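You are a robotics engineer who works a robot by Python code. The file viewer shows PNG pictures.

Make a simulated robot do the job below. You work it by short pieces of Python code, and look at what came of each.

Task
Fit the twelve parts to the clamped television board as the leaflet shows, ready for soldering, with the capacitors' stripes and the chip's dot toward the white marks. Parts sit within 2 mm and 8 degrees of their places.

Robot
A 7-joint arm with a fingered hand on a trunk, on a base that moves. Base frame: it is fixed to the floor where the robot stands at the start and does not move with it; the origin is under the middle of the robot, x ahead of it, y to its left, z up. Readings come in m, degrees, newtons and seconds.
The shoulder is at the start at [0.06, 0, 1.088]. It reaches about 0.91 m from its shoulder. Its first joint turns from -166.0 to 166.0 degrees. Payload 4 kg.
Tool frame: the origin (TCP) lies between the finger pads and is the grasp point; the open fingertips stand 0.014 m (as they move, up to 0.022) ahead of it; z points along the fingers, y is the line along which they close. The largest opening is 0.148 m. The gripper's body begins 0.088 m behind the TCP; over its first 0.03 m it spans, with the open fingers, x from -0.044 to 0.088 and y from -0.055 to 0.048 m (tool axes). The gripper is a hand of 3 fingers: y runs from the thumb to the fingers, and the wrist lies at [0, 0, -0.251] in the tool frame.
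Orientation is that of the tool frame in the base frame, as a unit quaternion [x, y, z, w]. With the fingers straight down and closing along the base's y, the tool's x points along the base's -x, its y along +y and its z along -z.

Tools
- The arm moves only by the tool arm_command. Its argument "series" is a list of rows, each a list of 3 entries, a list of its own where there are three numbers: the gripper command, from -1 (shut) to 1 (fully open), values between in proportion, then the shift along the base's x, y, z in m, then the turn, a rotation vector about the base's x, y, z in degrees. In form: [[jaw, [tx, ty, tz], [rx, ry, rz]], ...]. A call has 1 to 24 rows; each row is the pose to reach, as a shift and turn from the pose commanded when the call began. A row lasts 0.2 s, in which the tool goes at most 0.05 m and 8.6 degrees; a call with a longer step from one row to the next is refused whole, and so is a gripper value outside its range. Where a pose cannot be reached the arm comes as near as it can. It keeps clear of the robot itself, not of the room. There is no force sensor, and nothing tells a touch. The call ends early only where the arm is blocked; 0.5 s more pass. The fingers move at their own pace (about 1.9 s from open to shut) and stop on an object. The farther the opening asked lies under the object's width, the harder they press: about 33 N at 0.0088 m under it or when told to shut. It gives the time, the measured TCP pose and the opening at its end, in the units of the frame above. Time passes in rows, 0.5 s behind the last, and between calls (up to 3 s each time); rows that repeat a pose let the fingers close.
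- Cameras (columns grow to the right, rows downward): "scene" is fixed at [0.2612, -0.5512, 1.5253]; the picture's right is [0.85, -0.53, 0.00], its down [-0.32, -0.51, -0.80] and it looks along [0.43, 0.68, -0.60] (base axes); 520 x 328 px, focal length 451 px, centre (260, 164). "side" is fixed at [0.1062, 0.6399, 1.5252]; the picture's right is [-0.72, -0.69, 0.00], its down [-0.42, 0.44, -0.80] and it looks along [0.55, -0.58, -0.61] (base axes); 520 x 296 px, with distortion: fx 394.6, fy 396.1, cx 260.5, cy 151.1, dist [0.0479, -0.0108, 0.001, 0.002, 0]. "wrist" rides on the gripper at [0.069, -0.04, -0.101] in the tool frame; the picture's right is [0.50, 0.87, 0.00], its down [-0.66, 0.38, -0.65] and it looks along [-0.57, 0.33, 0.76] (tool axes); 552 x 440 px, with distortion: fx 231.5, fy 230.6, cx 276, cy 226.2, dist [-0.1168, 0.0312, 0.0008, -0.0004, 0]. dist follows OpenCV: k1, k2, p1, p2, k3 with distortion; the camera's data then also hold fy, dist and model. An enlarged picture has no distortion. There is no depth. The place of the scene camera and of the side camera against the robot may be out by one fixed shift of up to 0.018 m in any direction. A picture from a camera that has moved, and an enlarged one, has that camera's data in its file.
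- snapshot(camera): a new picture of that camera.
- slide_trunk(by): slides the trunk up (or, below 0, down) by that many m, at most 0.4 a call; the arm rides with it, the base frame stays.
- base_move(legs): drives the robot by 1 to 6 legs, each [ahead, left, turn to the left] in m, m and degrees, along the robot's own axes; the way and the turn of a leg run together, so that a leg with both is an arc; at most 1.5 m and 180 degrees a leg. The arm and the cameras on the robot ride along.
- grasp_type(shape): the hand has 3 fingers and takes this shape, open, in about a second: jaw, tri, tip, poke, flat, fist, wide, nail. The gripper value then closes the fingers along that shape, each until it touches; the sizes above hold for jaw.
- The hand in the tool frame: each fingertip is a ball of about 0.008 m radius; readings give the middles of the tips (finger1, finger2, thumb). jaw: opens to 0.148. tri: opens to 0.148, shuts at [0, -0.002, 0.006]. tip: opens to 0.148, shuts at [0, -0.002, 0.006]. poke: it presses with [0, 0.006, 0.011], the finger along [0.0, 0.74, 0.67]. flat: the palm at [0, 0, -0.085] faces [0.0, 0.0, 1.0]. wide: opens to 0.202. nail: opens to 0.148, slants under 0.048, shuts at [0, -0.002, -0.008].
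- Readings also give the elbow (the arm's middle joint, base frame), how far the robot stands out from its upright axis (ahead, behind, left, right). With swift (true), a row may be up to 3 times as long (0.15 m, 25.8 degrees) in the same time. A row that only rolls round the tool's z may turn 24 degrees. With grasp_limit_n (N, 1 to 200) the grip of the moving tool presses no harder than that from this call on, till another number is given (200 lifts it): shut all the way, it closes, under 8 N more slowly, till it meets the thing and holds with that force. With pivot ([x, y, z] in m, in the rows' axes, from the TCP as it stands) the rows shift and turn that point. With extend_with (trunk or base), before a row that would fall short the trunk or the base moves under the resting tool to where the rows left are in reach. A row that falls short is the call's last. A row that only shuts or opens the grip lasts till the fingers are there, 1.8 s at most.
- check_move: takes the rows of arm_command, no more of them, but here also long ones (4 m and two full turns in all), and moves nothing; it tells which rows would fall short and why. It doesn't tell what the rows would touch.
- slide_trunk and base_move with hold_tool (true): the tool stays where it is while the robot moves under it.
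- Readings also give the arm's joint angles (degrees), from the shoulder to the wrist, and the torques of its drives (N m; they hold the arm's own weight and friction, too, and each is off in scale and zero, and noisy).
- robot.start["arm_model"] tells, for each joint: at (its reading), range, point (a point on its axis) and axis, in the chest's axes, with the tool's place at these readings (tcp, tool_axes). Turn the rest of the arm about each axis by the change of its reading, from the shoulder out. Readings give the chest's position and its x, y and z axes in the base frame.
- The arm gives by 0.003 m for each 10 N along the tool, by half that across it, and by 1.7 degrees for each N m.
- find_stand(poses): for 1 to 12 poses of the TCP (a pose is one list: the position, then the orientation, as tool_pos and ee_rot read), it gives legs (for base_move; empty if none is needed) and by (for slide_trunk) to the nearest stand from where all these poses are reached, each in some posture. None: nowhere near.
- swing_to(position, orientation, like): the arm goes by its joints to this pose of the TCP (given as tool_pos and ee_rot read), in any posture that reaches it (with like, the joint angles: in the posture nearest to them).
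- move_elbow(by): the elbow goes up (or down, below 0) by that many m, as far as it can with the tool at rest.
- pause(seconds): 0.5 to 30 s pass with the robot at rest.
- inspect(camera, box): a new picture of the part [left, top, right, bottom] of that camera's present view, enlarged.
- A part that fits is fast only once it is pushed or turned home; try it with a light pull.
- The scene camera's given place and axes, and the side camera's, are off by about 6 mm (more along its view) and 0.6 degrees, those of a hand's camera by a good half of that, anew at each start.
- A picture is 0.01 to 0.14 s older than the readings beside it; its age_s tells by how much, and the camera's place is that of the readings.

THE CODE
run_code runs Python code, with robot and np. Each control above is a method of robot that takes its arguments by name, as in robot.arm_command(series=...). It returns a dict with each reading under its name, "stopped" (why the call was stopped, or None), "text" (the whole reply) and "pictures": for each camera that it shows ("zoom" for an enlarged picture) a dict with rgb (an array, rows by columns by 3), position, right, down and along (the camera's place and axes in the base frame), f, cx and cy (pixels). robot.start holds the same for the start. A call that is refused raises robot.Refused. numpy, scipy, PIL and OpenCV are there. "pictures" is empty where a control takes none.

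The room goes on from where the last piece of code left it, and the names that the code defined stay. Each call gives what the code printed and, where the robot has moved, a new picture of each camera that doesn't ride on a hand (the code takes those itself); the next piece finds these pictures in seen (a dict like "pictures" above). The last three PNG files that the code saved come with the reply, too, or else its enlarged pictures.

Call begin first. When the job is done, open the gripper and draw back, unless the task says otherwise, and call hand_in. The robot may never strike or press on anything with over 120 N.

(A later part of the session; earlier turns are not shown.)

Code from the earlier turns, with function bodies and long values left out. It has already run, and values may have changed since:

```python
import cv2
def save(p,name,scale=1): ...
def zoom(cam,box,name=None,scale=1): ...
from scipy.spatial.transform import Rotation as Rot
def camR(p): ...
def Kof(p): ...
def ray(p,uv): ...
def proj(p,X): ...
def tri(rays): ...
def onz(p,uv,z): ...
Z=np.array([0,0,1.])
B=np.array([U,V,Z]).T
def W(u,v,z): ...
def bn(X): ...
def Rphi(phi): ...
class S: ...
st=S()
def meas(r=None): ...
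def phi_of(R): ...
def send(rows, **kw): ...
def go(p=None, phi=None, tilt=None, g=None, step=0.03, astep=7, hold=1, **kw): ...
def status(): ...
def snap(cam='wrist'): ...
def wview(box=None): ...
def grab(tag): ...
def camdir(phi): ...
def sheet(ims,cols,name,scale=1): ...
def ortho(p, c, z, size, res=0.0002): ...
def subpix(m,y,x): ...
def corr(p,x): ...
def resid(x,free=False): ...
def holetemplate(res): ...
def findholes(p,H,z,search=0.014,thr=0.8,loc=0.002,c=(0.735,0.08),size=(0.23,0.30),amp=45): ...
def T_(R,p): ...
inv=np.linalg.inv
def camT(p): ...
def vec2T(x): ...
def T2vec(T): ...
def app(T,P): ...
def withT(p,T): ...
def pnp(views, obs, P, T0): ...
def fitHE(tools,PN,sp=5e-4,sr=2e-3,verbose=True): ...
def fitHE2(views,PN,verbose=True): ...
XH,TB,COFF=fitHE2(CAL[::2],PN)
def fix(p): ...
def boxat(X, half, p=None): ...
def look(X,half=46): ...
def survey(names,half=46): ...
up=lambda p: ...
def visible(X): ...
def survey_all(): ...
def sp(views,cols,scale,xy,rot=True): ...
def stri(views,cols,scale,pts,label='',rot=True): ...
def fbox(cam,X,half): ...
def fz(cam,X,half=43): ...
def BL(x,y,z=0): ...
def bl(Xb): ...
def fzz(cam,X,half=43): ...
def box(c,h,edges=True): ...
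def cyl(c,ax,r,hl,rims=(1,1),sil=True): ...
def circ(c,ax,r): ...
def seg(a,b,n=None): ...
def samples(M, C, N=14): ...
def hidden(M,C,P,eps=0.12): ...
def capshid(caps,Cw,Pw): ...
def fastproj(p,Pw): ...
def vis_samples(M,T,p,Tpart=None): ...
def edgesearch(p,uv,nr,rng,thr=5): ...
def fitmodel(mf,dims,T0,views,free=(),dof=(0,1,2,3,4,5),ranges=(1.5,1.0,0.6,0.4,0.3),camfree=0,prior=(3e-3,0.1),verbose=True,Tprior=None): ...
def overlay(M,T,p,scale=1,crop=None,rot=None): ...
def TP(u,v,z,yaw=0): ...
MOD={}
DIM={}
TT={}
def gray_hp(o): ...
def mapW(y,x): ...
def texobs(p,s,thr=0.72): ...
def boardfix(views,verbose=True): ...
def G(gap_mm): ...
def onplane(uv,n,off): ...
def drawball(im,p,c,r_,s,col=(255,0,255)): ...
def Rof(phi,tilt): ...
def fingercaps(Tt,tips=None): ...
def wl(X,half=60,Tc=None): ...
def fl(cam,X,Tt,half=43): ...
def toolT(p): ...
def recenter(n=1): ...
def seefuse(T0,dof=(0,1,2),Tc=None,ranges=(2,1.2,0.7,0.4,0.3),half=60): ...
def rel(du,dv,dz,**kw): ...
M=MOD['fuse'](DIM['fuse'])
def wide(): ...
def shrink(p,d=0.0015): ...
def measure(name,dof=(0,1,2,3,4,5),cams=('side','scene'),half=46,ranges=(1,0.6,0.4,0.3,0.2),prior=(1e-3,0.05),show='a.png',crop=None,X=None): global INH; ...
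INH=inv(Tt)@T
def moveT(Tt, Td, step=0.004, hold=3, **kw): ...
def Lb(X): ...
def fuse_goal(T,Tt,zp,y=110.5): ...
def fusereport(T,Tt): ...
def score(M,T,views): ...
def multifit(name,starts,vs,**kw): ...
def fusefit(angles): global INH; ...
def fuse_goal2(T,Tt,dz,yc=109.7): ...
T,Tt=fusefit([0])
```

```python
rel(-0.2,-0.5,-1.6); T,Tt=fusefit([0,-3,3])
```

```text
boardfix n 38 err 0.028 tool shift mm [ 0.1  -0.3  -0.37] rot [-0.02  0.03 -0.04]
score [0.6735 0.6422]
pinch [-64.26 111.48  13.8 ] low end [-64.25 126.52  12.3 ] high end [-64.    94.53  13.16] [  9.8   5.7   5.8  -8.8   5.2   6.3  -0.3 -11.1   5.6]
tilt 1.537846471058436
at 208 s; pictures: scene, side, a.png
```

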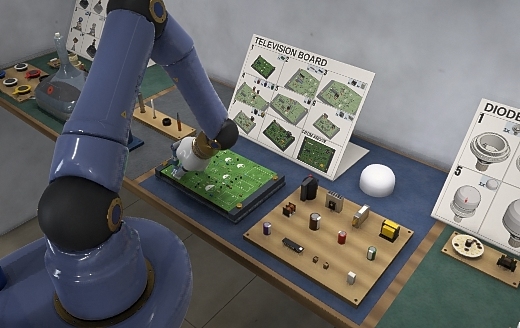

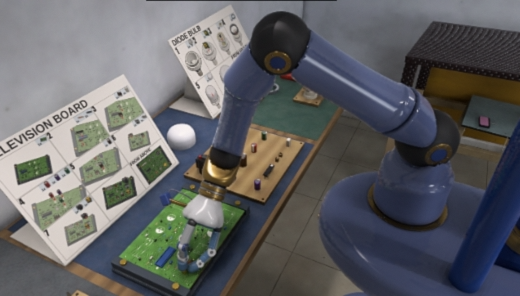

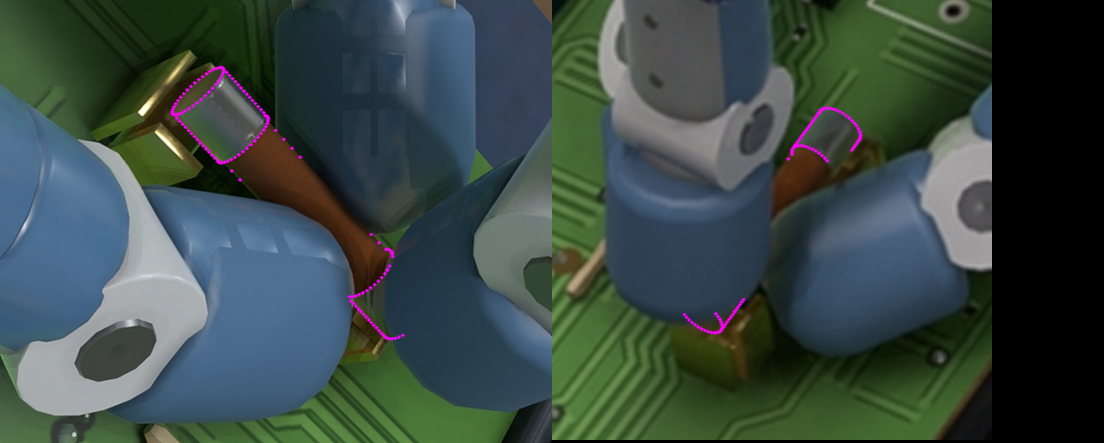

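```python
rel(0.1,-0.6,-0.7); rel(0,0,-1.8); T,Tt=fusefit([0,-3,3,7,-7])
```

```text
boardfix n 38 err 0.025 tool shift mm [ 0.03 -0.2  -0.36] rot [ 0.04 -0.02  0.04]
score [0.2951 0.6617]
pinch [-63.63 110.98  11.35] low end [-63.65 125.72  11.24] high end [-62.57  93.75  10.42] [  8.6   5.9   6.8 -10.1   5.5   6.1  -0.3 -11.1   5.6]
tilt -1.4539349556217214
at 210 s; pictures: scene, side, a.png
```

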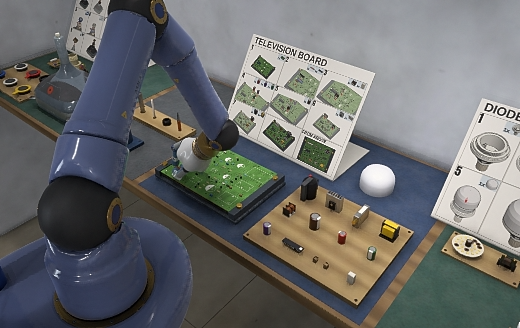

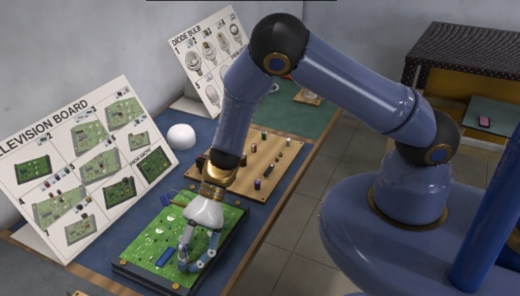

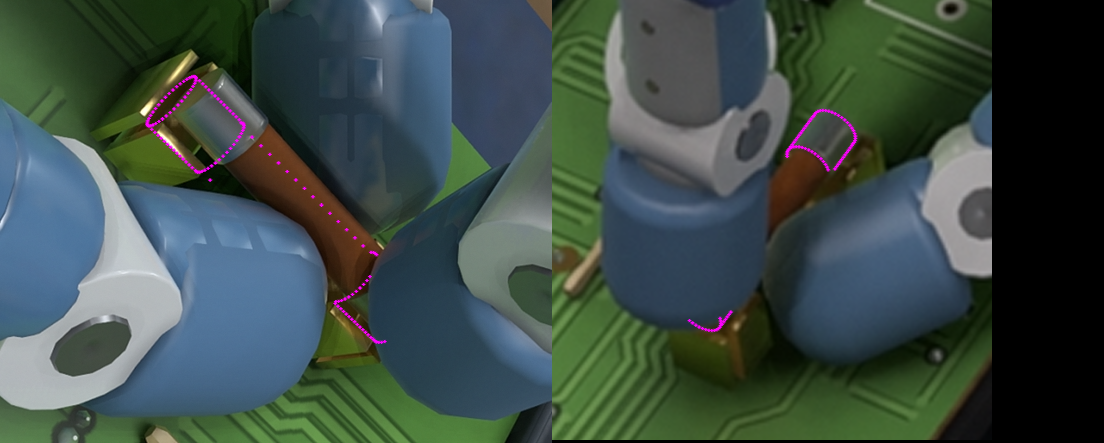

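```python
def TL(x,y,z,yaw=0): return TB@T_(Rot.from_euler('z',yaw,degrees=True).as_matrix(),np.array([x,y,z])*1e-3)
Tc=boardfix(wide()); Tt=Tc@inv(XH); X=BL(-64,110,12); vs=[shrink(wl(X,46,Tc)),fl('side',X,Tt)]
T=multifit('fuse',[TL(-64,110,12.2,180),TL(-64,110.3,12.6,180)],vs,dof=(0,1,2,3,5),prior=(2e-3,0.15),ranges=(1,0.6,0.4,0.3,0.2))
INH=inv(Tt)@T; fusereport(T,Tt)
sheet([overlay(M,T,vs[0]),overlay(M,T,vs[1],crop=(60,440))],2,'a.png')
```

```text
boardfix n 38 err 0.028 tool shift mm [ 0.03 -0.2  -0.36] rot [ 0.04 -0.02  0.04]
score [0.6573 0.5799]
pinch [-63.63 110.98  11.35] low end [-64.12 126.5   11.86] high end [-64.06  94.51  12.64] [  8.6   5.9   6.8 -10.1   5.5   6.1  -0.3 -11.1   5.6]
at 210 s; pictures: a.png
```

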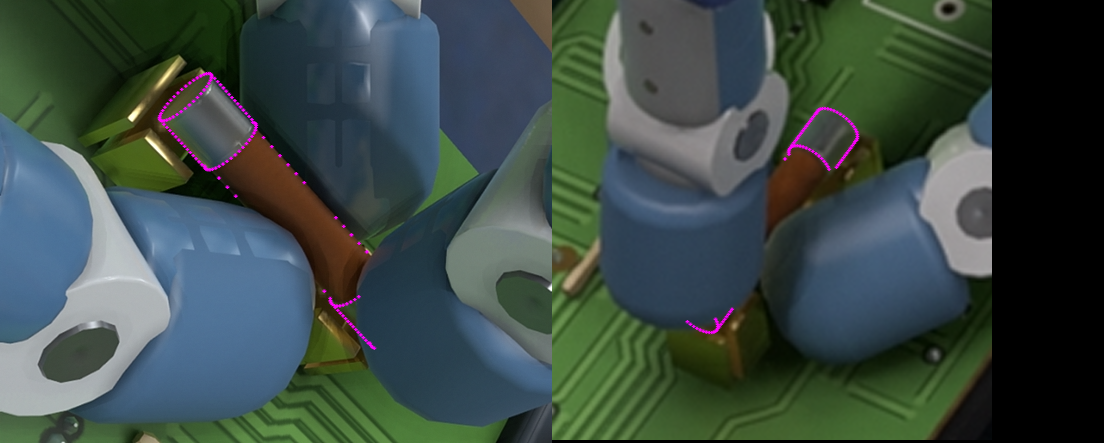

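```python
go(g=G(15),hold=6); rel(0,0,15,step=0.003); rel(0,0,45,step=0.012)
go(BL(-64,110,60)+W(0.012,0,0),tilt=[0,0,0],g=G(50),phi=-210,hold=3,astep=5); status()
def inspect_part(name,T0,dof=(0,1,2,3,4,5),cams=('side','scene'),half=46,crop=60,ranges=(1.5,1,0.6,0.4,0.3,0.2),starts=None,show='a.png',prior=(2e-3,0.1)):
    Tc=boardfix(wide()); Tt=Tc@inv(XH); X=T0[:3,3]; vs=[shrink(wl(X,half,Tc))]+[fl(c,X,Tt) for c in cams]
    T=multifit(name,starts or [T0],vs,dof=dof,prior=prior,ranges=ranges); L=inv(TB)@T
    print(name,'on board',(L[:3,3]*1000).round(2),'euler',Rot.from_matrix(L[:3,:3]).as_euler('xyz',degrees=True).round(2))
    M=MOD[name](DIM[name])
    if show: sheet([overlay(M,T,vs[0])]+[overlay(M,T,q,crop=(crop,440)) for q in vs[1:]],3,show)
    st.vs=vs; return T,Tt
T,Tt=inspect_part('fuse',TL(-64,110.3,12,180),dof=(0,1,2,3,5),starts=[TL(-64,110.2,z,180) for z in(12,10,8)])
```

```text
tcp bench [0.6944 0.1711 0.8503] cmd [0.6949 0.1718 0.8486] phi 149.80 zaxis [ 0.0026  0.001  -1.    ] gap 0.0491 J [-67.0, 51.2, -47.8, 98.7, 46.9, 52.0, 119.7] t 219.0
boardfix n 160 err 0.037 tool shift mm [ 0.7  -0.56 -0.63] rot [0.01 0.06 0.03]
score [0.4523 0.6468 0.5711]
fuse on board [-63.37 110.52  11.89] euler [  0.27   0.   179.51]
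at 219 s; pictures: scene, side, a.png
```

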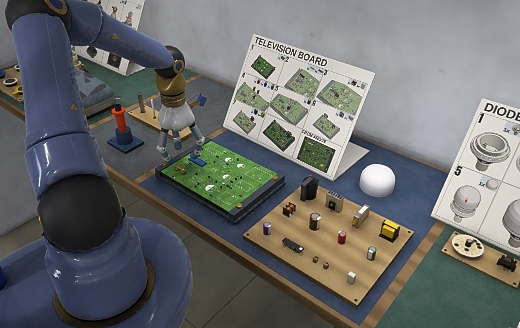

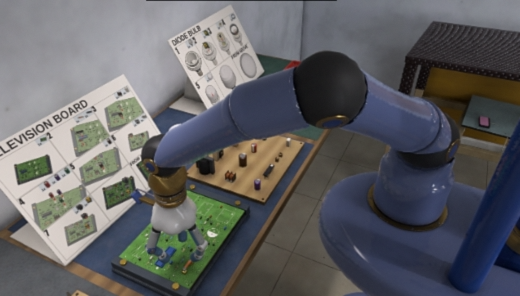

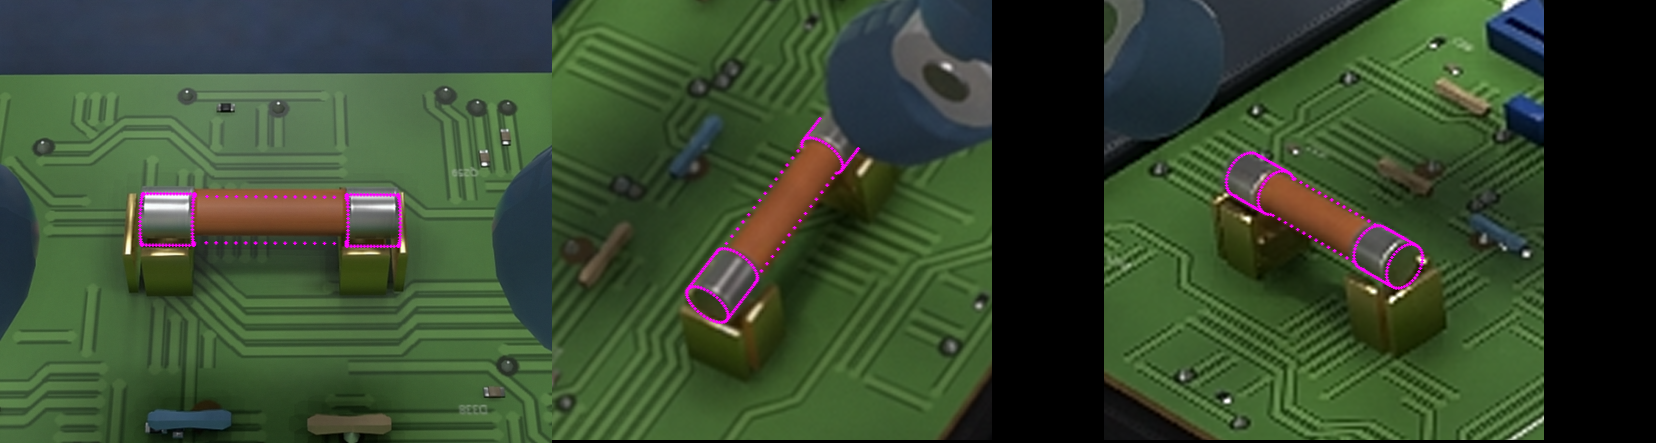

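```python
go(BL(-64,110,70),phi=-90,g=-1,hold=4,grasp_limit_n=200); print(np.array(st.r['fingertips'])*1000)
def tool_now(verbose=False):
    Tc=boardfix(wide(),verbose); return Tc@inv(XH)
def servo(Td,n=2,tol=0.25,step=0.008,zfree=False):
    for i in range(n):
        Tt=tool_now(); e=bn(Td[:3,3]-Tt[:3,3])*1000
        if np.abs(e[:2]).max()<tol and abs(e[2])<0.8: break
        moveT(Tt,Td,step=step)
    else: Tt=tool_now(); e=bn(Td[:3,3]-Tt[:3,3])*1000
    print('servo err',e.round(2),'tool on board',Lb(Tt[:3,3]).round(2)); return Tt
Td=T_(Rphi(-90),BL(-64+1.3,110.3,32))
go(Td[:3,3],step=0.012,hold=3); Tt=servo(Td,tol=0.4)
for dz in (-5,-2.5):
    rel(0,0,dz,step=0.0015); print(np.array(st.r['fingertips']).ravel()*1000,st.r['joint torques'])
    T,Tt=inspect_part('fuse',TL(-64,110.3,10,180),dof=(0,1,2,3,5),starts=[TL(-64,110.2,z,180) for z in(12,10.5,9,8)],ranges=(1,0.6,0.4,0.3)); print('tool',Lb(Tt[:3,3]),Lb(st.p))
```

```text
[[ 4.2  5.1  5.5]
 [-5.9  4.3  5.3]
 [ 0.3 -3.3  5.4]]
servo err [-0.82 -0.09 -0.49] tool on board [-61.88 110.39  32.49]
[ 4.8  4.7  7.1 -5.6  5.8  4.5 -0.1 -4.1  6.1] [-1.0, -14.81, -0.99, -2.41, 0.09, 0.69, 0.02]
boardfix n 186 err 0.034 tool shift mm [ 0.4  -0.1   1.11] rot [0.04 0.   0.06]
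score [0.5027 0.5876 0.6112]
fuse on board [-63.86 109.97  10.05] euler [  1.54   0.01 178.91]
tool [-61.5215 109.9593  28.2443] [-61.2221 109.2615  26.8703]
[ 4.8  4.7  7.1 -6.8  4.6  6.1 -0.7 -5.1  5.5] [-1.18, -15.13, -1.15, -2.99, 0.11, 0.49, 0.04]
boardfix n 181 err 0.038 tool shift mm [ 0.67  0.67 -0.53] rot [-0.01 -0.03 -0.06]
score [0.5157 0.5387 0.6042]
fuse on board [-64.05 109.83   8.86] euler [  1.23   0.02 178.2 ]
tool [-61.6553 109.8004  26.0076] [-61.2221 109.2615  24.3703]
at 230 s; pictures: scene, side, a.png
```

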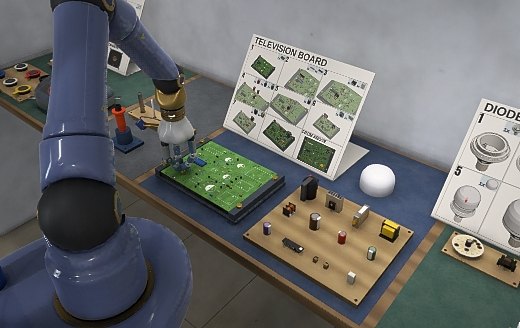

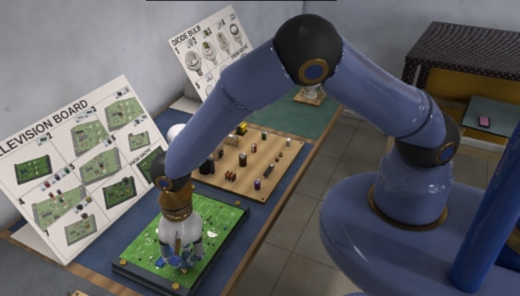

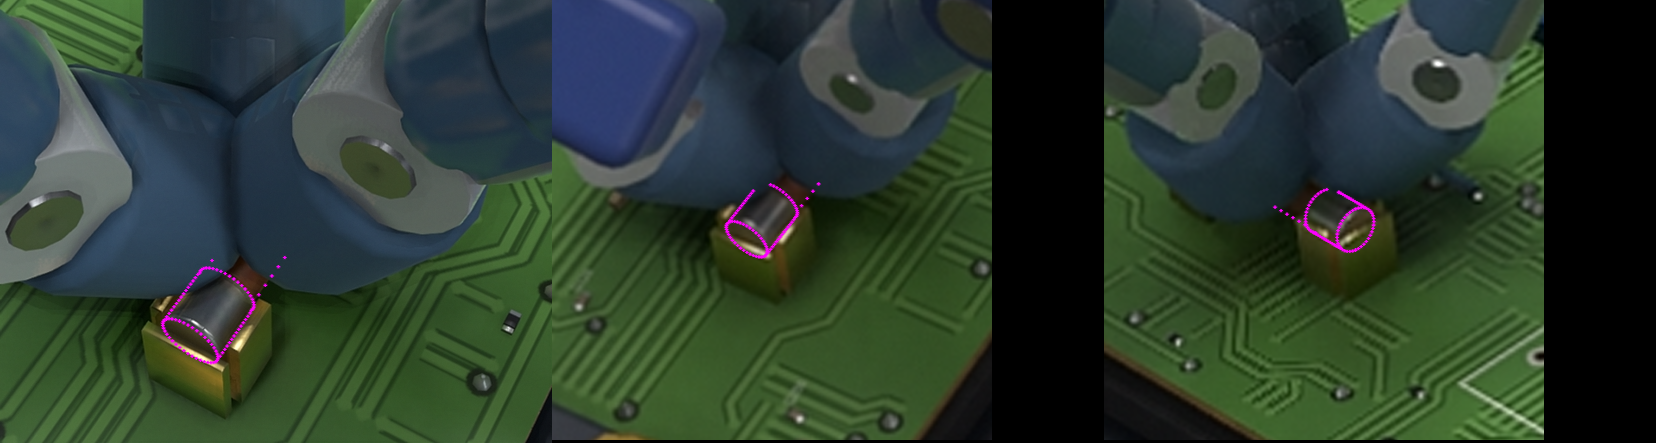

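```python
def forceest():
    return st.r['joint torques']
rel(0,0,-3.5,step=0.0015,hold=4); Tt=tool_now(); print('tool',Lb(Tt[:3,3]),Lb(st.p),np.array(st.r['fingertips']).ravel()*1000,st.r['joint torques'])
rel(0,0,12,step=0.004); go(BL(-64,110,55)+W(-0.012,0,0),g=G(60),phi=-30,hold=4); status()
T,Tt=inspect_part('fuse',TL(-64,110,8,180),dof=(0,1,2,3,5),starts=[TL(-64,110.0,z,180) for z in(9,8,7)],ranges=(1,0.6,0.4,0.3))
```

```text
tool [-61.6546 109.5833  24.8522] [-61.2221 109.2615  20.8703] [ 4.8  4.7  7.1 -5.8  4.8  4.7 -0.2 -3.7  5.9] [-0.19, -12.89, -1.57, -2.82, 0.0, -0.21, 0.04]
tcp bench [0.6705 0.1715 0.8438] cmd [0.6709 0.1718 0.8436] phi -30.09 zaxis [-0.002   0.0053 -1.    ] gap 0.0598 J [-40.1, 38.6, -6.7, 103.7, 7.3, 37.8, -30.6] t 236.5
boardfix n 218 err 0.044 tool shift mm [-0.16 -0.44  1.37] rot [0.07 0.01 0.09]
score [0.6462 0.5513 0.5996]
fuse on board [-64.08 110.51   8.81] euler [  -3.49    0.06 -178.01]
at 237 s; pictures: scene, side, a.png
```

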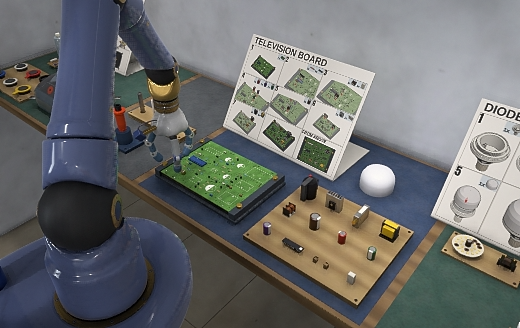

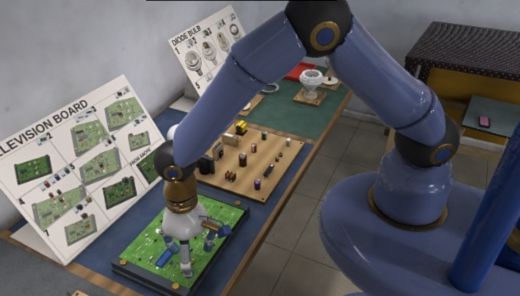

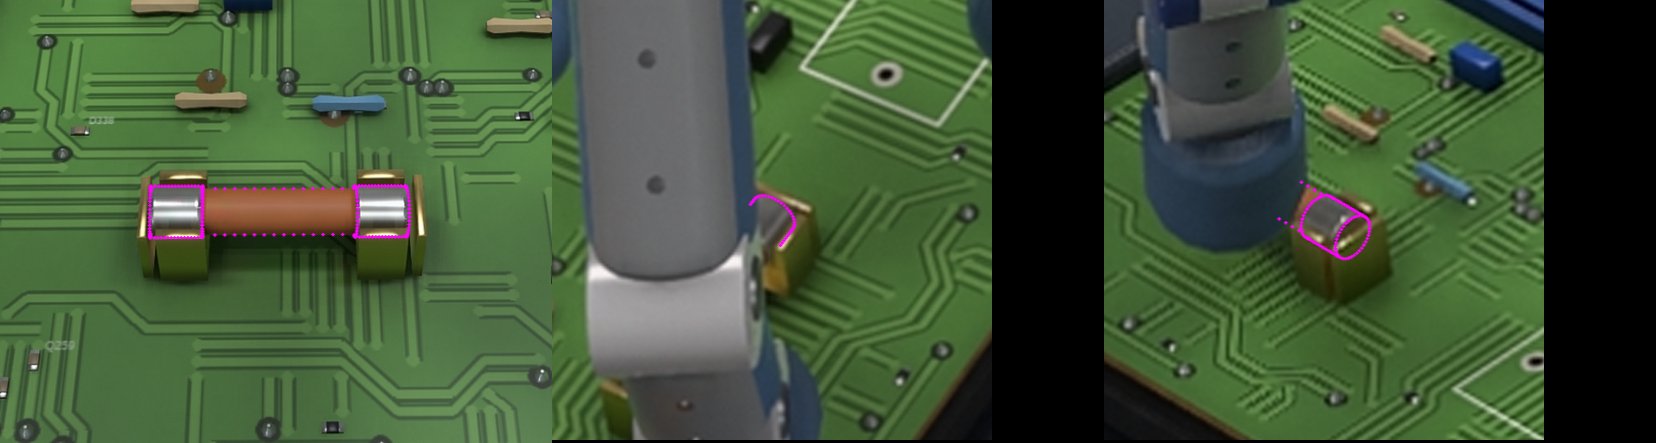

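```python
v1=st.vs[0]
go(BL(-64,110,60)+W(0,0.02,0),g=G(100),phi=-120,hold=4)
Tc=boardfix(wide()); v2=wl(BL(-64,110,8),46,Tc)
go(st.p+Z*0.06); go(W(0.667,-0.213,0.91),phi=-200,g=G(30)); go(phi=-270,hold=2); status()
vs=[v1,v2,fzz('side',BL(-64,110,8)),fzz('scene',BL(-64,110,8))]
MOD['fuse2']=lambda D:MOD['fuse'](D)+[box((sx*4.2,sy*12.6,-3),(0.7,3.1,5),False) for sx in(-1,1) for sy in(-1,1)]+[box((0,sy*17.1,-3),(4.7,0.5,5),False) for sy in(-1,1)]; DIM['fuse2']=DIM['fuse']
T=multifit('fuse2',[TL(-64,110.2,z,180) for z in(9,8)],vs,dof=(0,1,2,3,5),prior=(2e-3,0.1),ranges=(1,0.6,0.4,0.3,0.2)); L=inv(TB)@T
print((L[:3,3]*1000).round(2),Rot.from_matrix(L[:3,:3]).as_euler('xyz',degrees=True).round(2))
sheet([overlay(MOD['fuse2'](DIM['fuse']),T,q,crop=(50,380)) for q in vs],4,'a.png')
```

```text
boardfix n 317 err 0.053 tool shift mm [-0.49  0.39  0.22] rot [-0.02  0.   -0.03]
tcp bench [ 0.6665 -0.2133  0.9098] cmd [ 0.667 -0.213  0.91 ] phi 89.86 zaxis [ 0.0056 -0.0009 -1.    ] gap 0.0291 J [-36.1, 43.1, -69.1, 118.8, 51.1, 55.6, 119.3] t 247.2
score [0.635  0.7627 0.6755 0.7048]
[-63.86 110.41   8.43] [ -0.49  -0.   179.94]
at 247 s; pictures: scene, side, a.png
```

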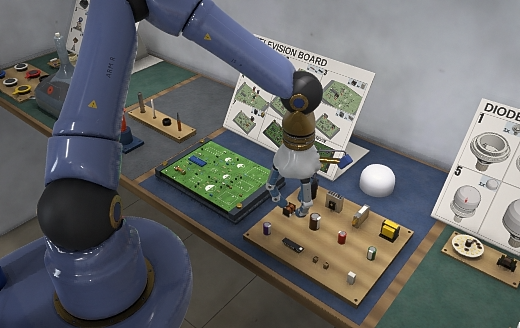

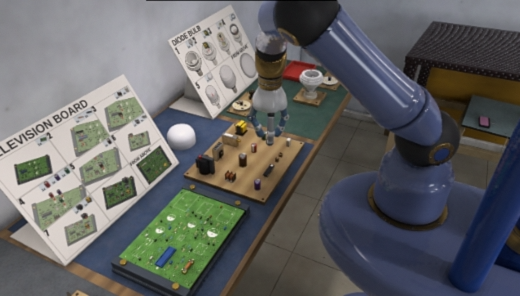

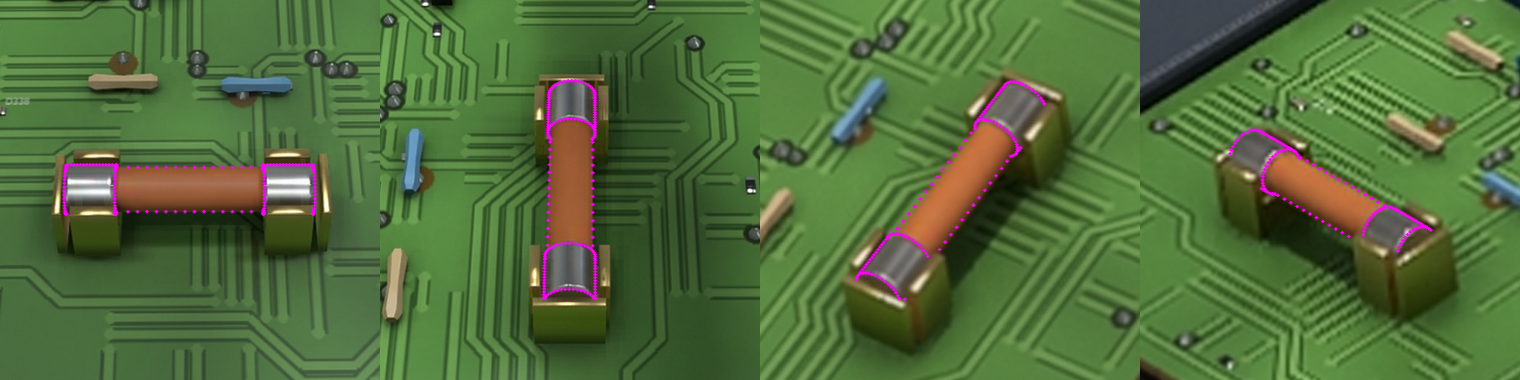

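```python
def see(name,T0,dof=(0,1,2),half=70,ranges=(2,1.2,0.7,0.4,0.3),prior=(1e-3,0.02),X=None):
    p=shrink(wl(T0[:3,3] if X is None else X,half))
    T,D,vs=fitmodel(MOD[name],DIM[name],T0,[p],dof=dof,prior=prior,ranges=ranges,verbose=False)
    Tt=camT(p)@inv(XH); L=inv(Tt)@T
    print(name,'in tool',(L[:3,3]*1000).round(2),'score',score(MOD[name](DIM[name]),T,[p]).round(2),'world shift',(bn(T[:3,3]-T0[:3,3])*1000).round(2))
    return T,p,Tt
def approach(name,off,phi,g,heights=(25,6,0),half=70,show=True):
    # off: wanted part origin in the tool frame (mm)
    off=np.array(off)*1e-3; R=Rphi(phi); pg=TT[name][:3,3]-R@off
    go(np.r_[pg[:2],max(st.p[2],pg[2]+0.05)],phi=phi,tilt=[0,0,0],g=g,hold=1)
    go(pg+Z*heights[0]*1e-3,step=0.012,hold=3)
    for h in list(heights[1:])+[None]:
        T,p,Tt=see(name,TT[name],half=half)
        if h is None: break
        Td=T_(R,T[:3,3]-R@off+Z*h*1e-3); moveT(Tt,Td,step=0.005)
    if show: trio(name,T,p,Tt,TT[name])
    return T,p,Tt
def trio(name,T,p,Tt,Tf=None,crop=90):
    Tf=T if Tf is None else Tf; M=MOD[name](DIM[name])
    sheet([overlay(M,T,p)]+[overlay(M,Tf,fl(c,Tf[:3,3],Tt),crop=(crop,440)) for c in('scene','side')],3,'a.png')
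T,p,Tt=approach('chip',(0,-5.6,5.4),-270,G(42),heights=(25,12),half=80)
```

```text
chip in tool [-0.65 -5.28 32.77] score [0.73] world shift [-1.53  0.88 -2.27]
chip in tool [ 0.24 -5.6  16.26] score [0.72] world shift [-0.69  0.52 -1.63]
at 252 s; pictures: scene, side, a.png
```

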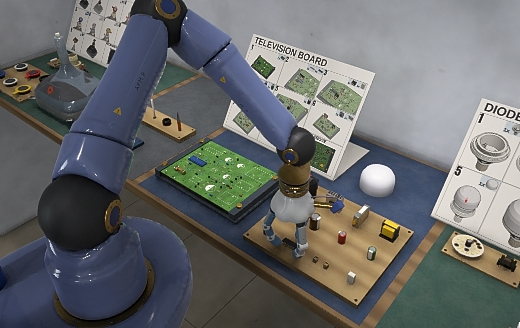

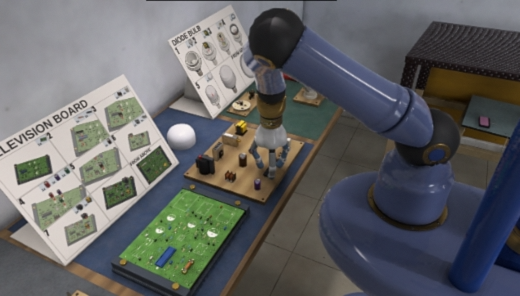

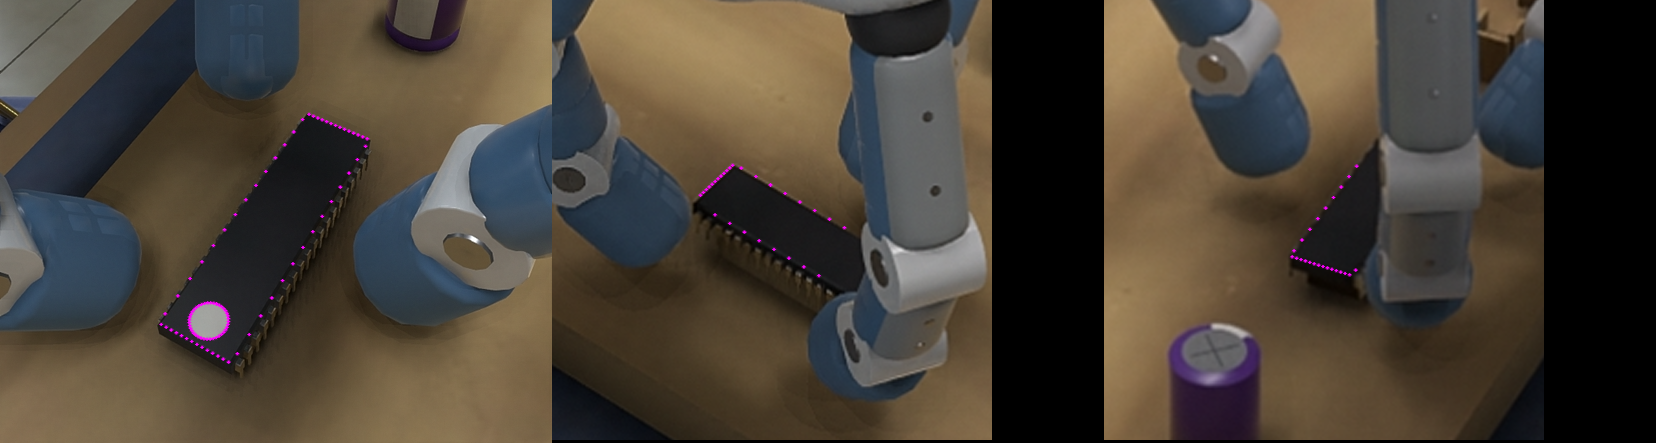

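```python
off=np.array([0,-5.6,5.8])*1e-3
moveT(Tt,T_(Rphi(-270),T[:3,3]-Rphi(-270)@off),step=0.004)
T,p,Tt=see('chip',TT['chip'],half=80)
def grip(n=12,g=-1):
    go(g=g,hold=3,grasp_limit_n=n); st.r=robot.pause(seconds=1.0); print('gap',st.r['finger_gap'],np.array(st.r['fingertips']).ravel()*1000)
grip(12)
T,p,Tt=see('chip',T,half=80,dof=range(6),prior=(1e-3,0.05)); print(Rot.from_matrix(B.T@T[:3,:3]).as_euler('xyz',degrees=True)); trio('chip',T,p,Tt,TT['chip'])
```

```text
chip in tool [ 2.87 -8.9   2.42] score [0.37] world shift [ 0.67 -0.84  2.92]
gap 0.0157 [  6.3   4.5   2.7  -6.    5.1   2.4   0.5 -18.2   6. ]
chip in tool [ 2.89 -8.9   1.02] score [0.15] world shift [-0.06 -0.13 -0.31]
[   0.152    -2.0474 -178.3849]
at 256 s; pictures: scene, side, a.png
```

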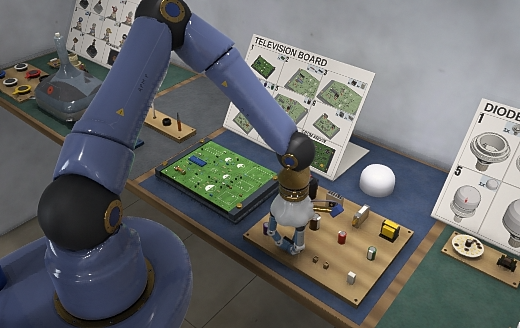

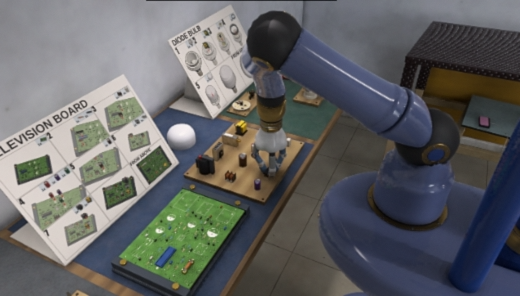

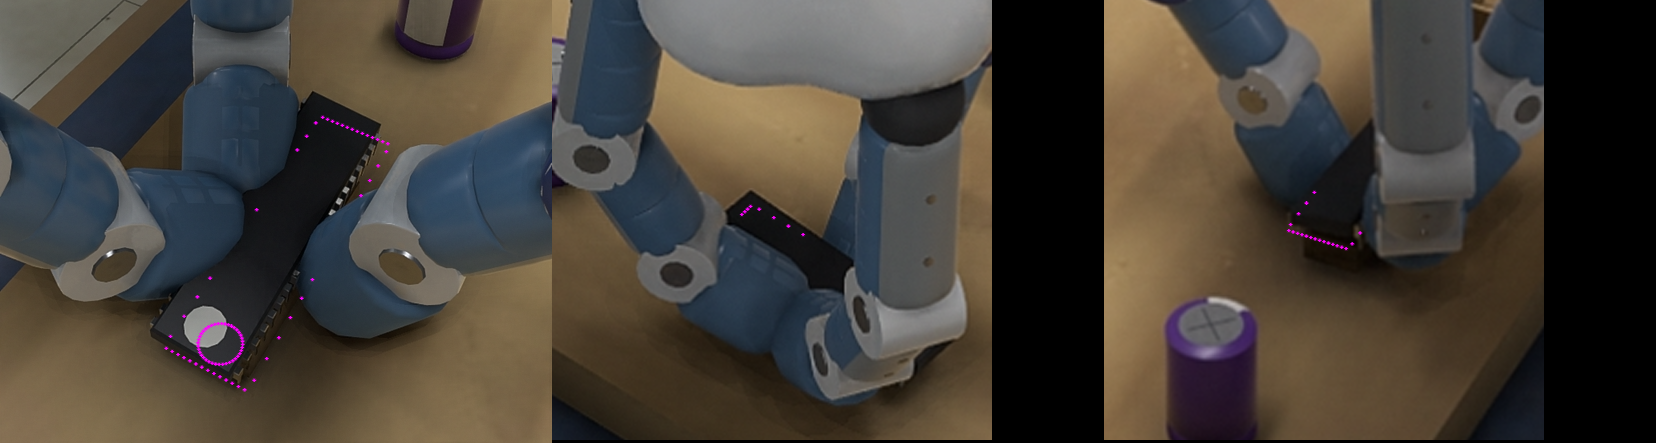

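```python
def edgemap(p):
    if 'em' not in p:
        f=cv2.GaussianBlur(np.sqrt(p['rgb'].astype('f4')/255)*255,(0,0),1.2)
        gx=cv2.Sobel(f,cv2.CV_32F,1,0)/8; gy=cv2.Sobel(f,cv2.CV_32F,0,1)/8
        mag=np.sqrt((gx**2+gy**2).sum(2)); k=np.minimum(mag,6)/(mag**2+1e-6)
        J=np.stack([(gx*gx).sum(2)*k,(gx*gy).sum(2)*k,(gy*gy).sum(2)*k],-1)
        pxmm=p['f']*1e-3/(1.0 if 'cam' in p else 0.13)
        p['em']=cv2.GaussianBlur(J,(0,0),max(0.7,0.3*pxmm))
    return p['em']
def coarse(name,T0,vs,tr=3.0,rot=(4,4,4),n=4000,keep=4,seed=0):
    rs=np.random.RandomState(seed); M=MOD[name](DIM[name]); pre=[]
    for p in vs:
        K,uv,nr,Pw=vis_samples(M,T0,p)
        if K.sum()>5: pre.append((p,app(inv(T0),Pw[K]),nr[K],edgemap(p)))
    def ev(X):
        R=Rot.from_rotvec(X[:,3:]).as_matrix(); tot=np.zeros(len(X))
        for p,P,nr,J in pre:
            Q=np.einsum('nij,kj->nki',R,P)+X[:,None,:3]; uv=fastproj(p,app(T0,Q.reshape(-1,3))).reshape(len(X),-1,2).astype('f4')
            j=cv2.remap(J,uv[...,0],uv[...,1],cv2.INTER_LINEAR)
            tot+=(j[...,0]*(nr[:,0]**2-0.5*nr[:,1]**2)+3*j[...,1]*nr[:,0]*nr[:,1]+j[...,2]*(nr[:,1]**2-0.5*nr[:,0]**2)).sum(1)/np.sqrt(len(P))*(1 if 'cam' in p else 2)
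        return tot
    sc=np.r_[np.ones(3)*tr*1e-3,np.radians(rot)]; X=rs.uniform(-1,1,(n,6))*sc; X[0]=0; X[n//2:,3:]*=0.3; s=ev(X)
    top=X[np.argsort(-s)[:40]]; 
    for f in(0.25,0.15,0.08,0.04):
        C=top[:,None]+rs.randn(40,60,6)*sc*f; C[:,0]=top; s=ev(C.reshape(-1,6)).reshape(40,60); top=C[np.arange(40),s.argmax(1)]; s=s.max(1)
    out=[]
    for i in np.argsort(-s):
        if all(np.abs((top[i]-o)/sc.clip(1e-6)).max()>0.2 for o in out): out.append(top[i])
        if len(out)==keep: break
    return [T0@vec2T(o) for o in out]
def robustfit(name,T0,vs,dof=range(6),tr=3,rot=(4,4,4),prior=(2e-3,0.1),keep=3):
    return multifit(name,coarse(name,T0,vs,tr,rot,keep=keep),vs,dof=tuple(dof),prior=prior,ranges=(0.6,0.4,0.3,0.2))
def pose_str(T,ref=None):
    L=inv(ref)@T if ref is not None else T_(B.T@T[:3,:3],bn(T[:3,3]))
    return '%s euler %s'%((L[:3,3]*1000).round(2),Rot.from_matrix(L[:3,:3]).as_euler('xyz',degrees=True).round(2))
T0=TT['chip'].copy(); T0[2,3]+=0.001
vs=[p,fl('scene',T0[:3,3],Tt),fl('side',T0[:3,3],Tt)]
T=robustfit('chip',T0,vs[:1],tr=4,rot=(4,12,4)); print(pose_str(T),pose_str(T,Tt))
T2=robustfit('chip',T0,vs[1:],tr=4,rot=(4,12,4)); print(pose_str(T2))
trio('chip',T,p,Tt,T2)
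```

```text
score [0.7867]
[ 664.27 -212.3   788.44] euler [  -5.11   -7.31 -179.18] [ 1.01 -5.59  0.56] euler [174.66   7.23  89.19]
score [0.9181 0.6816]
[ 666.51 -211.95  788.5 ] euler [ -0.8   -5.09 178.08]
at 256 s; pictures: a.png
```

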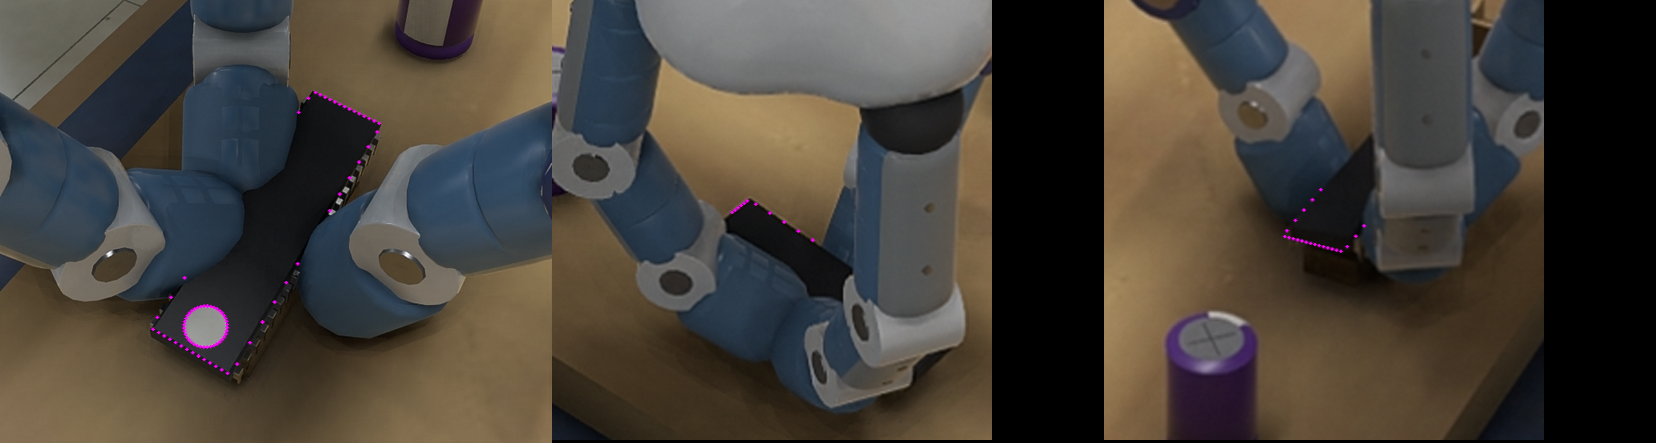

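```python
go(g=G(42),hold=6); rel(0,0,6); status()
p=shrink(wl(TT['chip'][:3,3],80)); Tt=camT(p)@inv(XH)
vs=[p,fl('scene',T0[:3,3],Tt),fl('side',T0[:3,3],Tt)]
T=robustfit('chip',TT['chip'],vs[:1],tr=4,rot=(2,6,4),prior=(2e-3,0.03)); print(pose_str(T),pose_str(T,Tt))
T2=robustfit('chip',TT['chip'],vs[1:],tr=4,rot=(2,6,4),prior=(2e-3,0.03)); print(pose_str(T2))
trio('chip',T,p,Tt,T2)
```

```text
tcp bench [ 0.6589 -0.2122  0.796 ] cmd [ 0.6611 -0.2128  0.796 ] phi 89.93 zaxis [-0.0004 -0.0028 -1.    ] gap 0.0431 J [-26.0, 53.6, -53.0, 121.0, 67.7, 43.8, 107.5] t 259.6
score [0.786]
[ 665.24 -212.61  785.65] euler [  0.85  -0.07 179.49] [-0.44 -6.06 10.39] euler [-179.35   -0.02   90.58]
score [0.9804 0.8695]
[ 666.07 -212.62  784.7 ] euler [  -1.2    -0.14 -179.8 ]
at 260 s; pictures: scene, side, a.png
```

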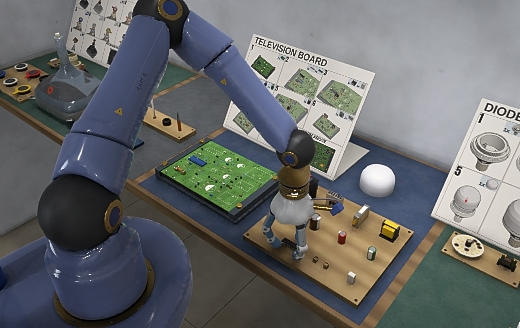

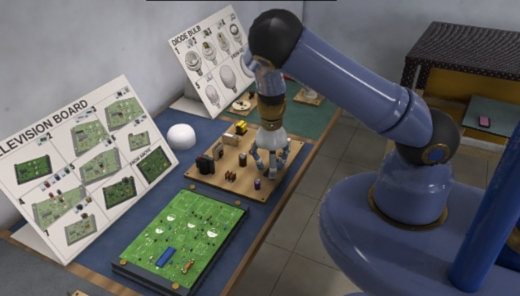

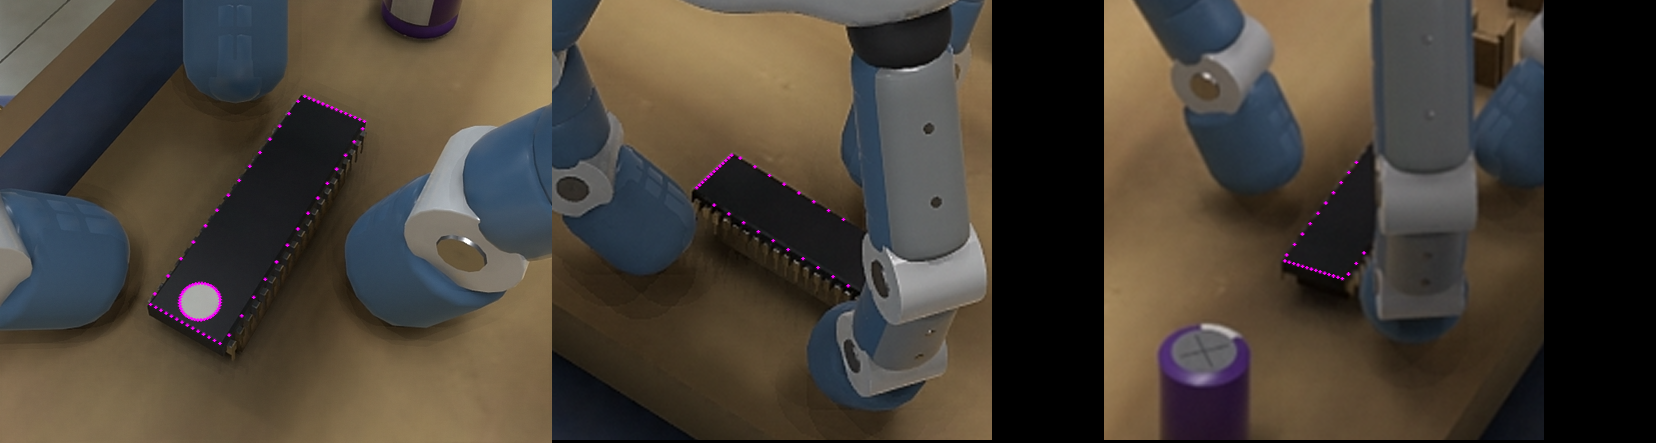

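```python
TT['chip']=T.copy(); TT['chip'][:3,:3]=B@Rot.from_euler('z',179.8,degrees=True).as_matrix()
off=np.array([0,-5.6,6.5])*1e-3
moveT(Tt,T_(Rphi(-270),T[:3,3]-Rphi(-270)@off),step=0.004)
def see(name,T0,dof=range(6),half=70,tr=3,rot=(1,1,2),prior=(2e-3,0.01),X=None):
    p=shrink(wl(T0[:3,3] if X is None else X,half)); Tt=camT(p)@inv(XH)
    T=robustfit(name,T0,[p],dof=dof,tr=tr,rot=rot,prior=prior,keep=2)
    print(name,'world',pose_str(T),'| in tool',((inv(Tt)@T)[:3,3]*1000).round(2))
    return T,p,Tt
T,p,Tt=see('chip',TT['chip'],half=80,dof=(0,1,2,5),rot=(0,0,2))
grip(3); st.r=robot.pause(seconds=2); print('gap',st.r['finger_gap'],np.array(st.r['fingertips']).ravel()*1000)
T,p,Tt=see('chip',T,half=80,rot=(3,8,3),prior=(2e-3,0.1)); trio('chip',T,p,Tt)
```

```text
score [0.7183]
chip world [ 665.22 -211.09  783.81] euler [  0.     0.   179.18] | in tool [ 0.31 -4.19  7.79]
gap 0.0195 [ 13.2   8.6   5.4 -12.6   7.9   5.1   0.6 -19.7   7.2]
gap 0.0195 [ 13.2   8.6   5.4 -12.6   7.9   5.1   0.6 -19.7   7.2]
score [0.7603]
chip world [ 666.76 -211.43  785.04] euler [ -1.23  -1.54 179.13] | in tool [ 0.39 -5.86  6.54]
at 265 s; pictures: scene, side, a.png
```

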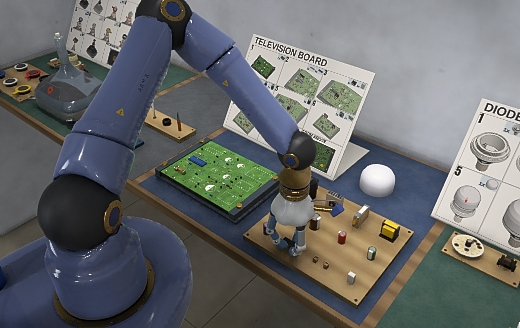

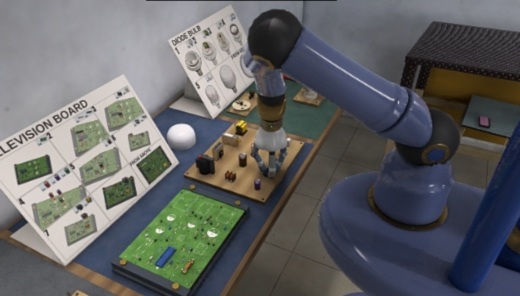

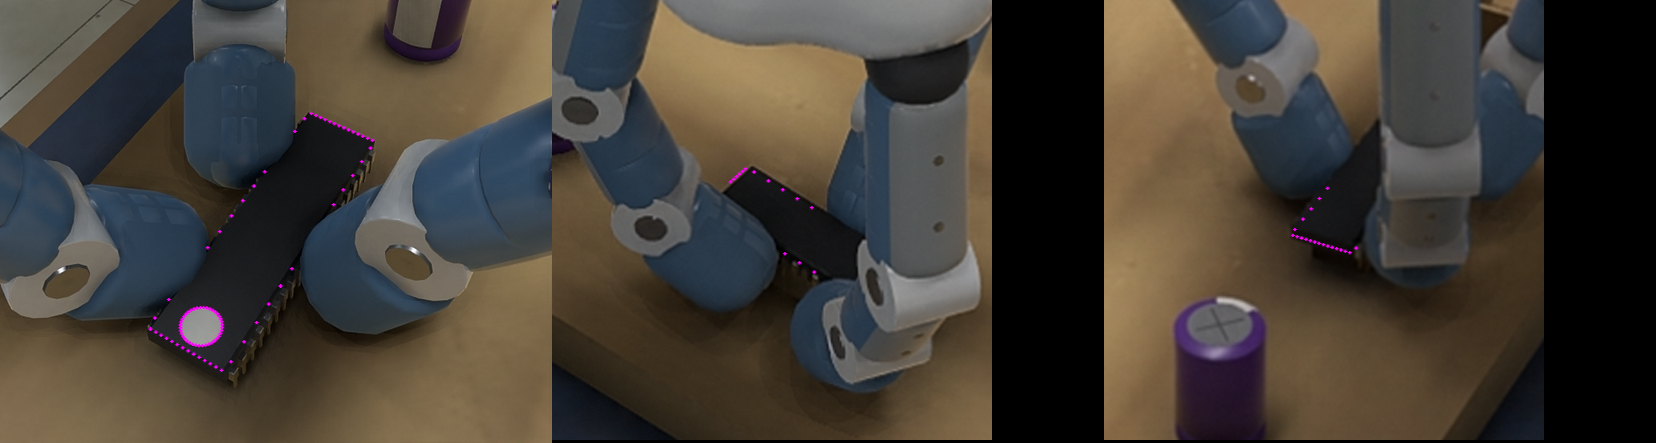

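```python
INH=inv(Tt)@T; print(pose_str(T,Tt))
rel(0,0,10,step=0.002); rel(0,0,20,step=0.005)
def inhand(name,half=80,tr=2,rot=(3,6,3),dof=range(6)):
    global INH
    pt,Rt=meas(); T0=T_(Rt,pt)@INH
    p=shrink(wl(T0[:3,3],half)); Tt=camT(p)@inv(XH)
    T=robustfit(name,Tt@INH,[p],dof=dof,tr=tr,rot=rot,prior=(2e-3,0.1),keep=2); INH=inv(Tt)@T
    print('in hand',pose_str(T,Tt),'tips',np.array(st.r['fingertips']).ravel()*1000); return T,p,Tt
T,p,Tt=inhand('chip'); trio('chip',T,p,Tt)
```

```text
[ 0.39 -5.86  6.54] euler [179.3    1.5   90.85]
score [0.7698]
in hand [ 0.52 -5.93  6.48] euler [178.75   2.54  90.8 ] tips [ 13.2   8.6   5.4 -12.6   7.9   5.1   0.6 -19.7   7.2]
at 269 s; pictures: scene, side, a.png
```

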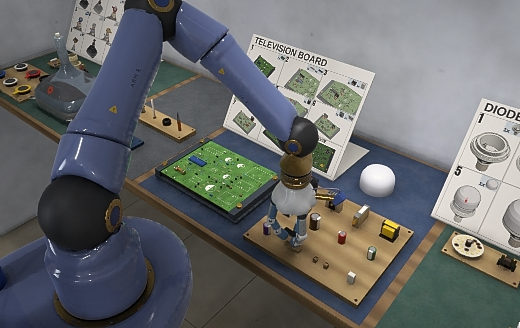

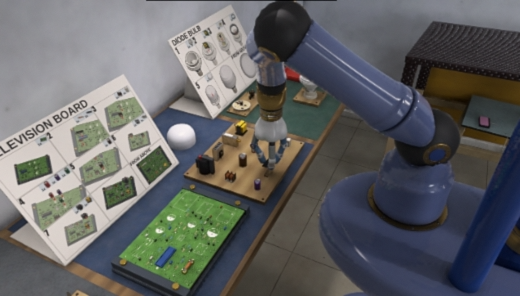

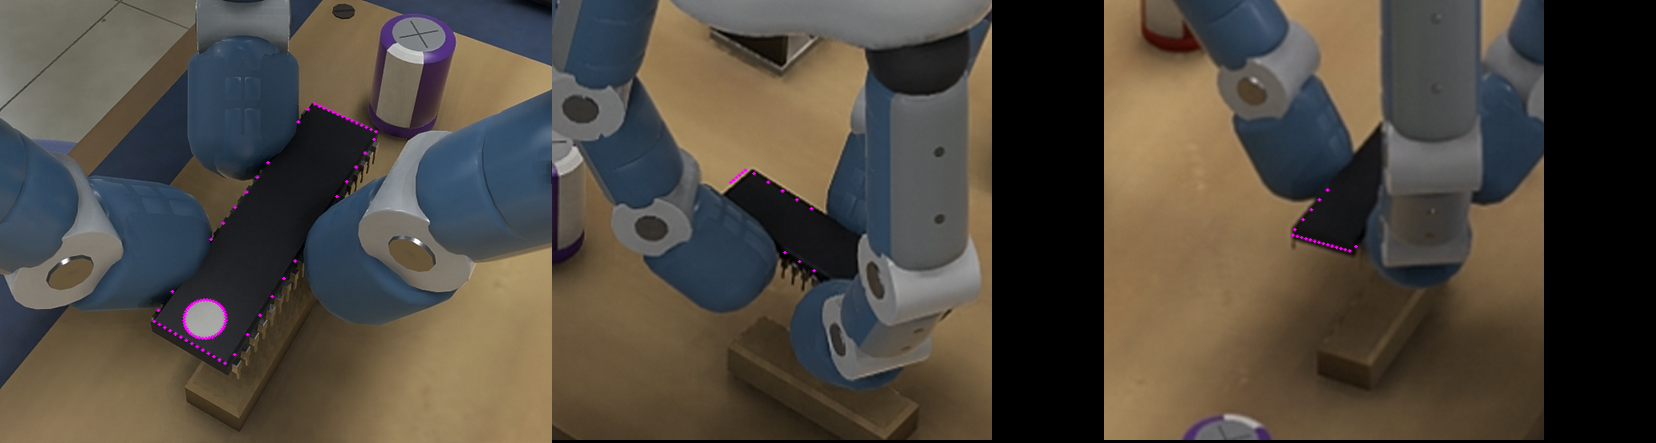

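```python
def carry(Tpart,phi,zs=0.885,h=0.025):
    # Tpart: wanted part pose; goes above it by h
    Td=Tpart@inv(INH)
    go(np.r_[st.p[:2],zs],step=0.015,hold=0)
    go(np.r_[Td[:2,3],zs],phi=phi,step=0.022,astep=7,hold=1)
    go(Td[:3,3]+Z*h,step=0.012,hold=3); status()
def measure(name,dof=(0,1,2,3,4,5),cams=('side','scene'),half=80,tr=1.5,rot=(2,2,2),crop=80,X=None,show='a.png',prior=(1e-3,0.05)):
    global INH
    Tc=boardfix(wide(),False); Tt=Tc@inv(XH); T0=Tt@INH; X=T0[:3,3] if X is None else app(T0,np.array(X)*1e-3)
    vs=[shrink(wl(X,half,Tc))]+[fl(c,X,Tt) for c in cams]
    T=multifit(name,[T0]+(coarse(name,T0,vs,tr,rot,keep=2) if tr else []),vs,dof=tuple(dof),prior=prior,ranges=(0.6,0.4,0.3,0.2))
    INH=inv(Tt)@T; print('in hand',pose_str(T,Tt),'| on board',pose_str(T,TB))
    if show:
        M=MOD[name](DIM[name]); sheet([overlay(M,T,vs[0])]+[overlay(M,T,q,crop=(crop,440)) for q in vs[1:]],3,show)
    st.vs=vs; return T,Tt
carry(TL(-2,108,9),-90,h=0.016)
T,Tt=measure('chip')
```

```text
tcp bench [0.7501 0.1687 0.8186] cmd [0.7511 0.1692 0.8199] phi -89.73 zaxis [ 0.0025  0.0068 -1.    ] gap 0.0195 J [-43.7, 52.0, -21.0, 86.0, 23.4, 46.2, 13.9] t 278.4
score [0.6869 0.8581 0.84  ]
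in hand [ 1.02 -6.38  6.38] euler [178.03   2.99  91.21] | on board [ -2.49 109.34  23.9 ] euler [-1.68 -3.01 -1.09]
at 278 s; pictures: scene, side, a.png
```

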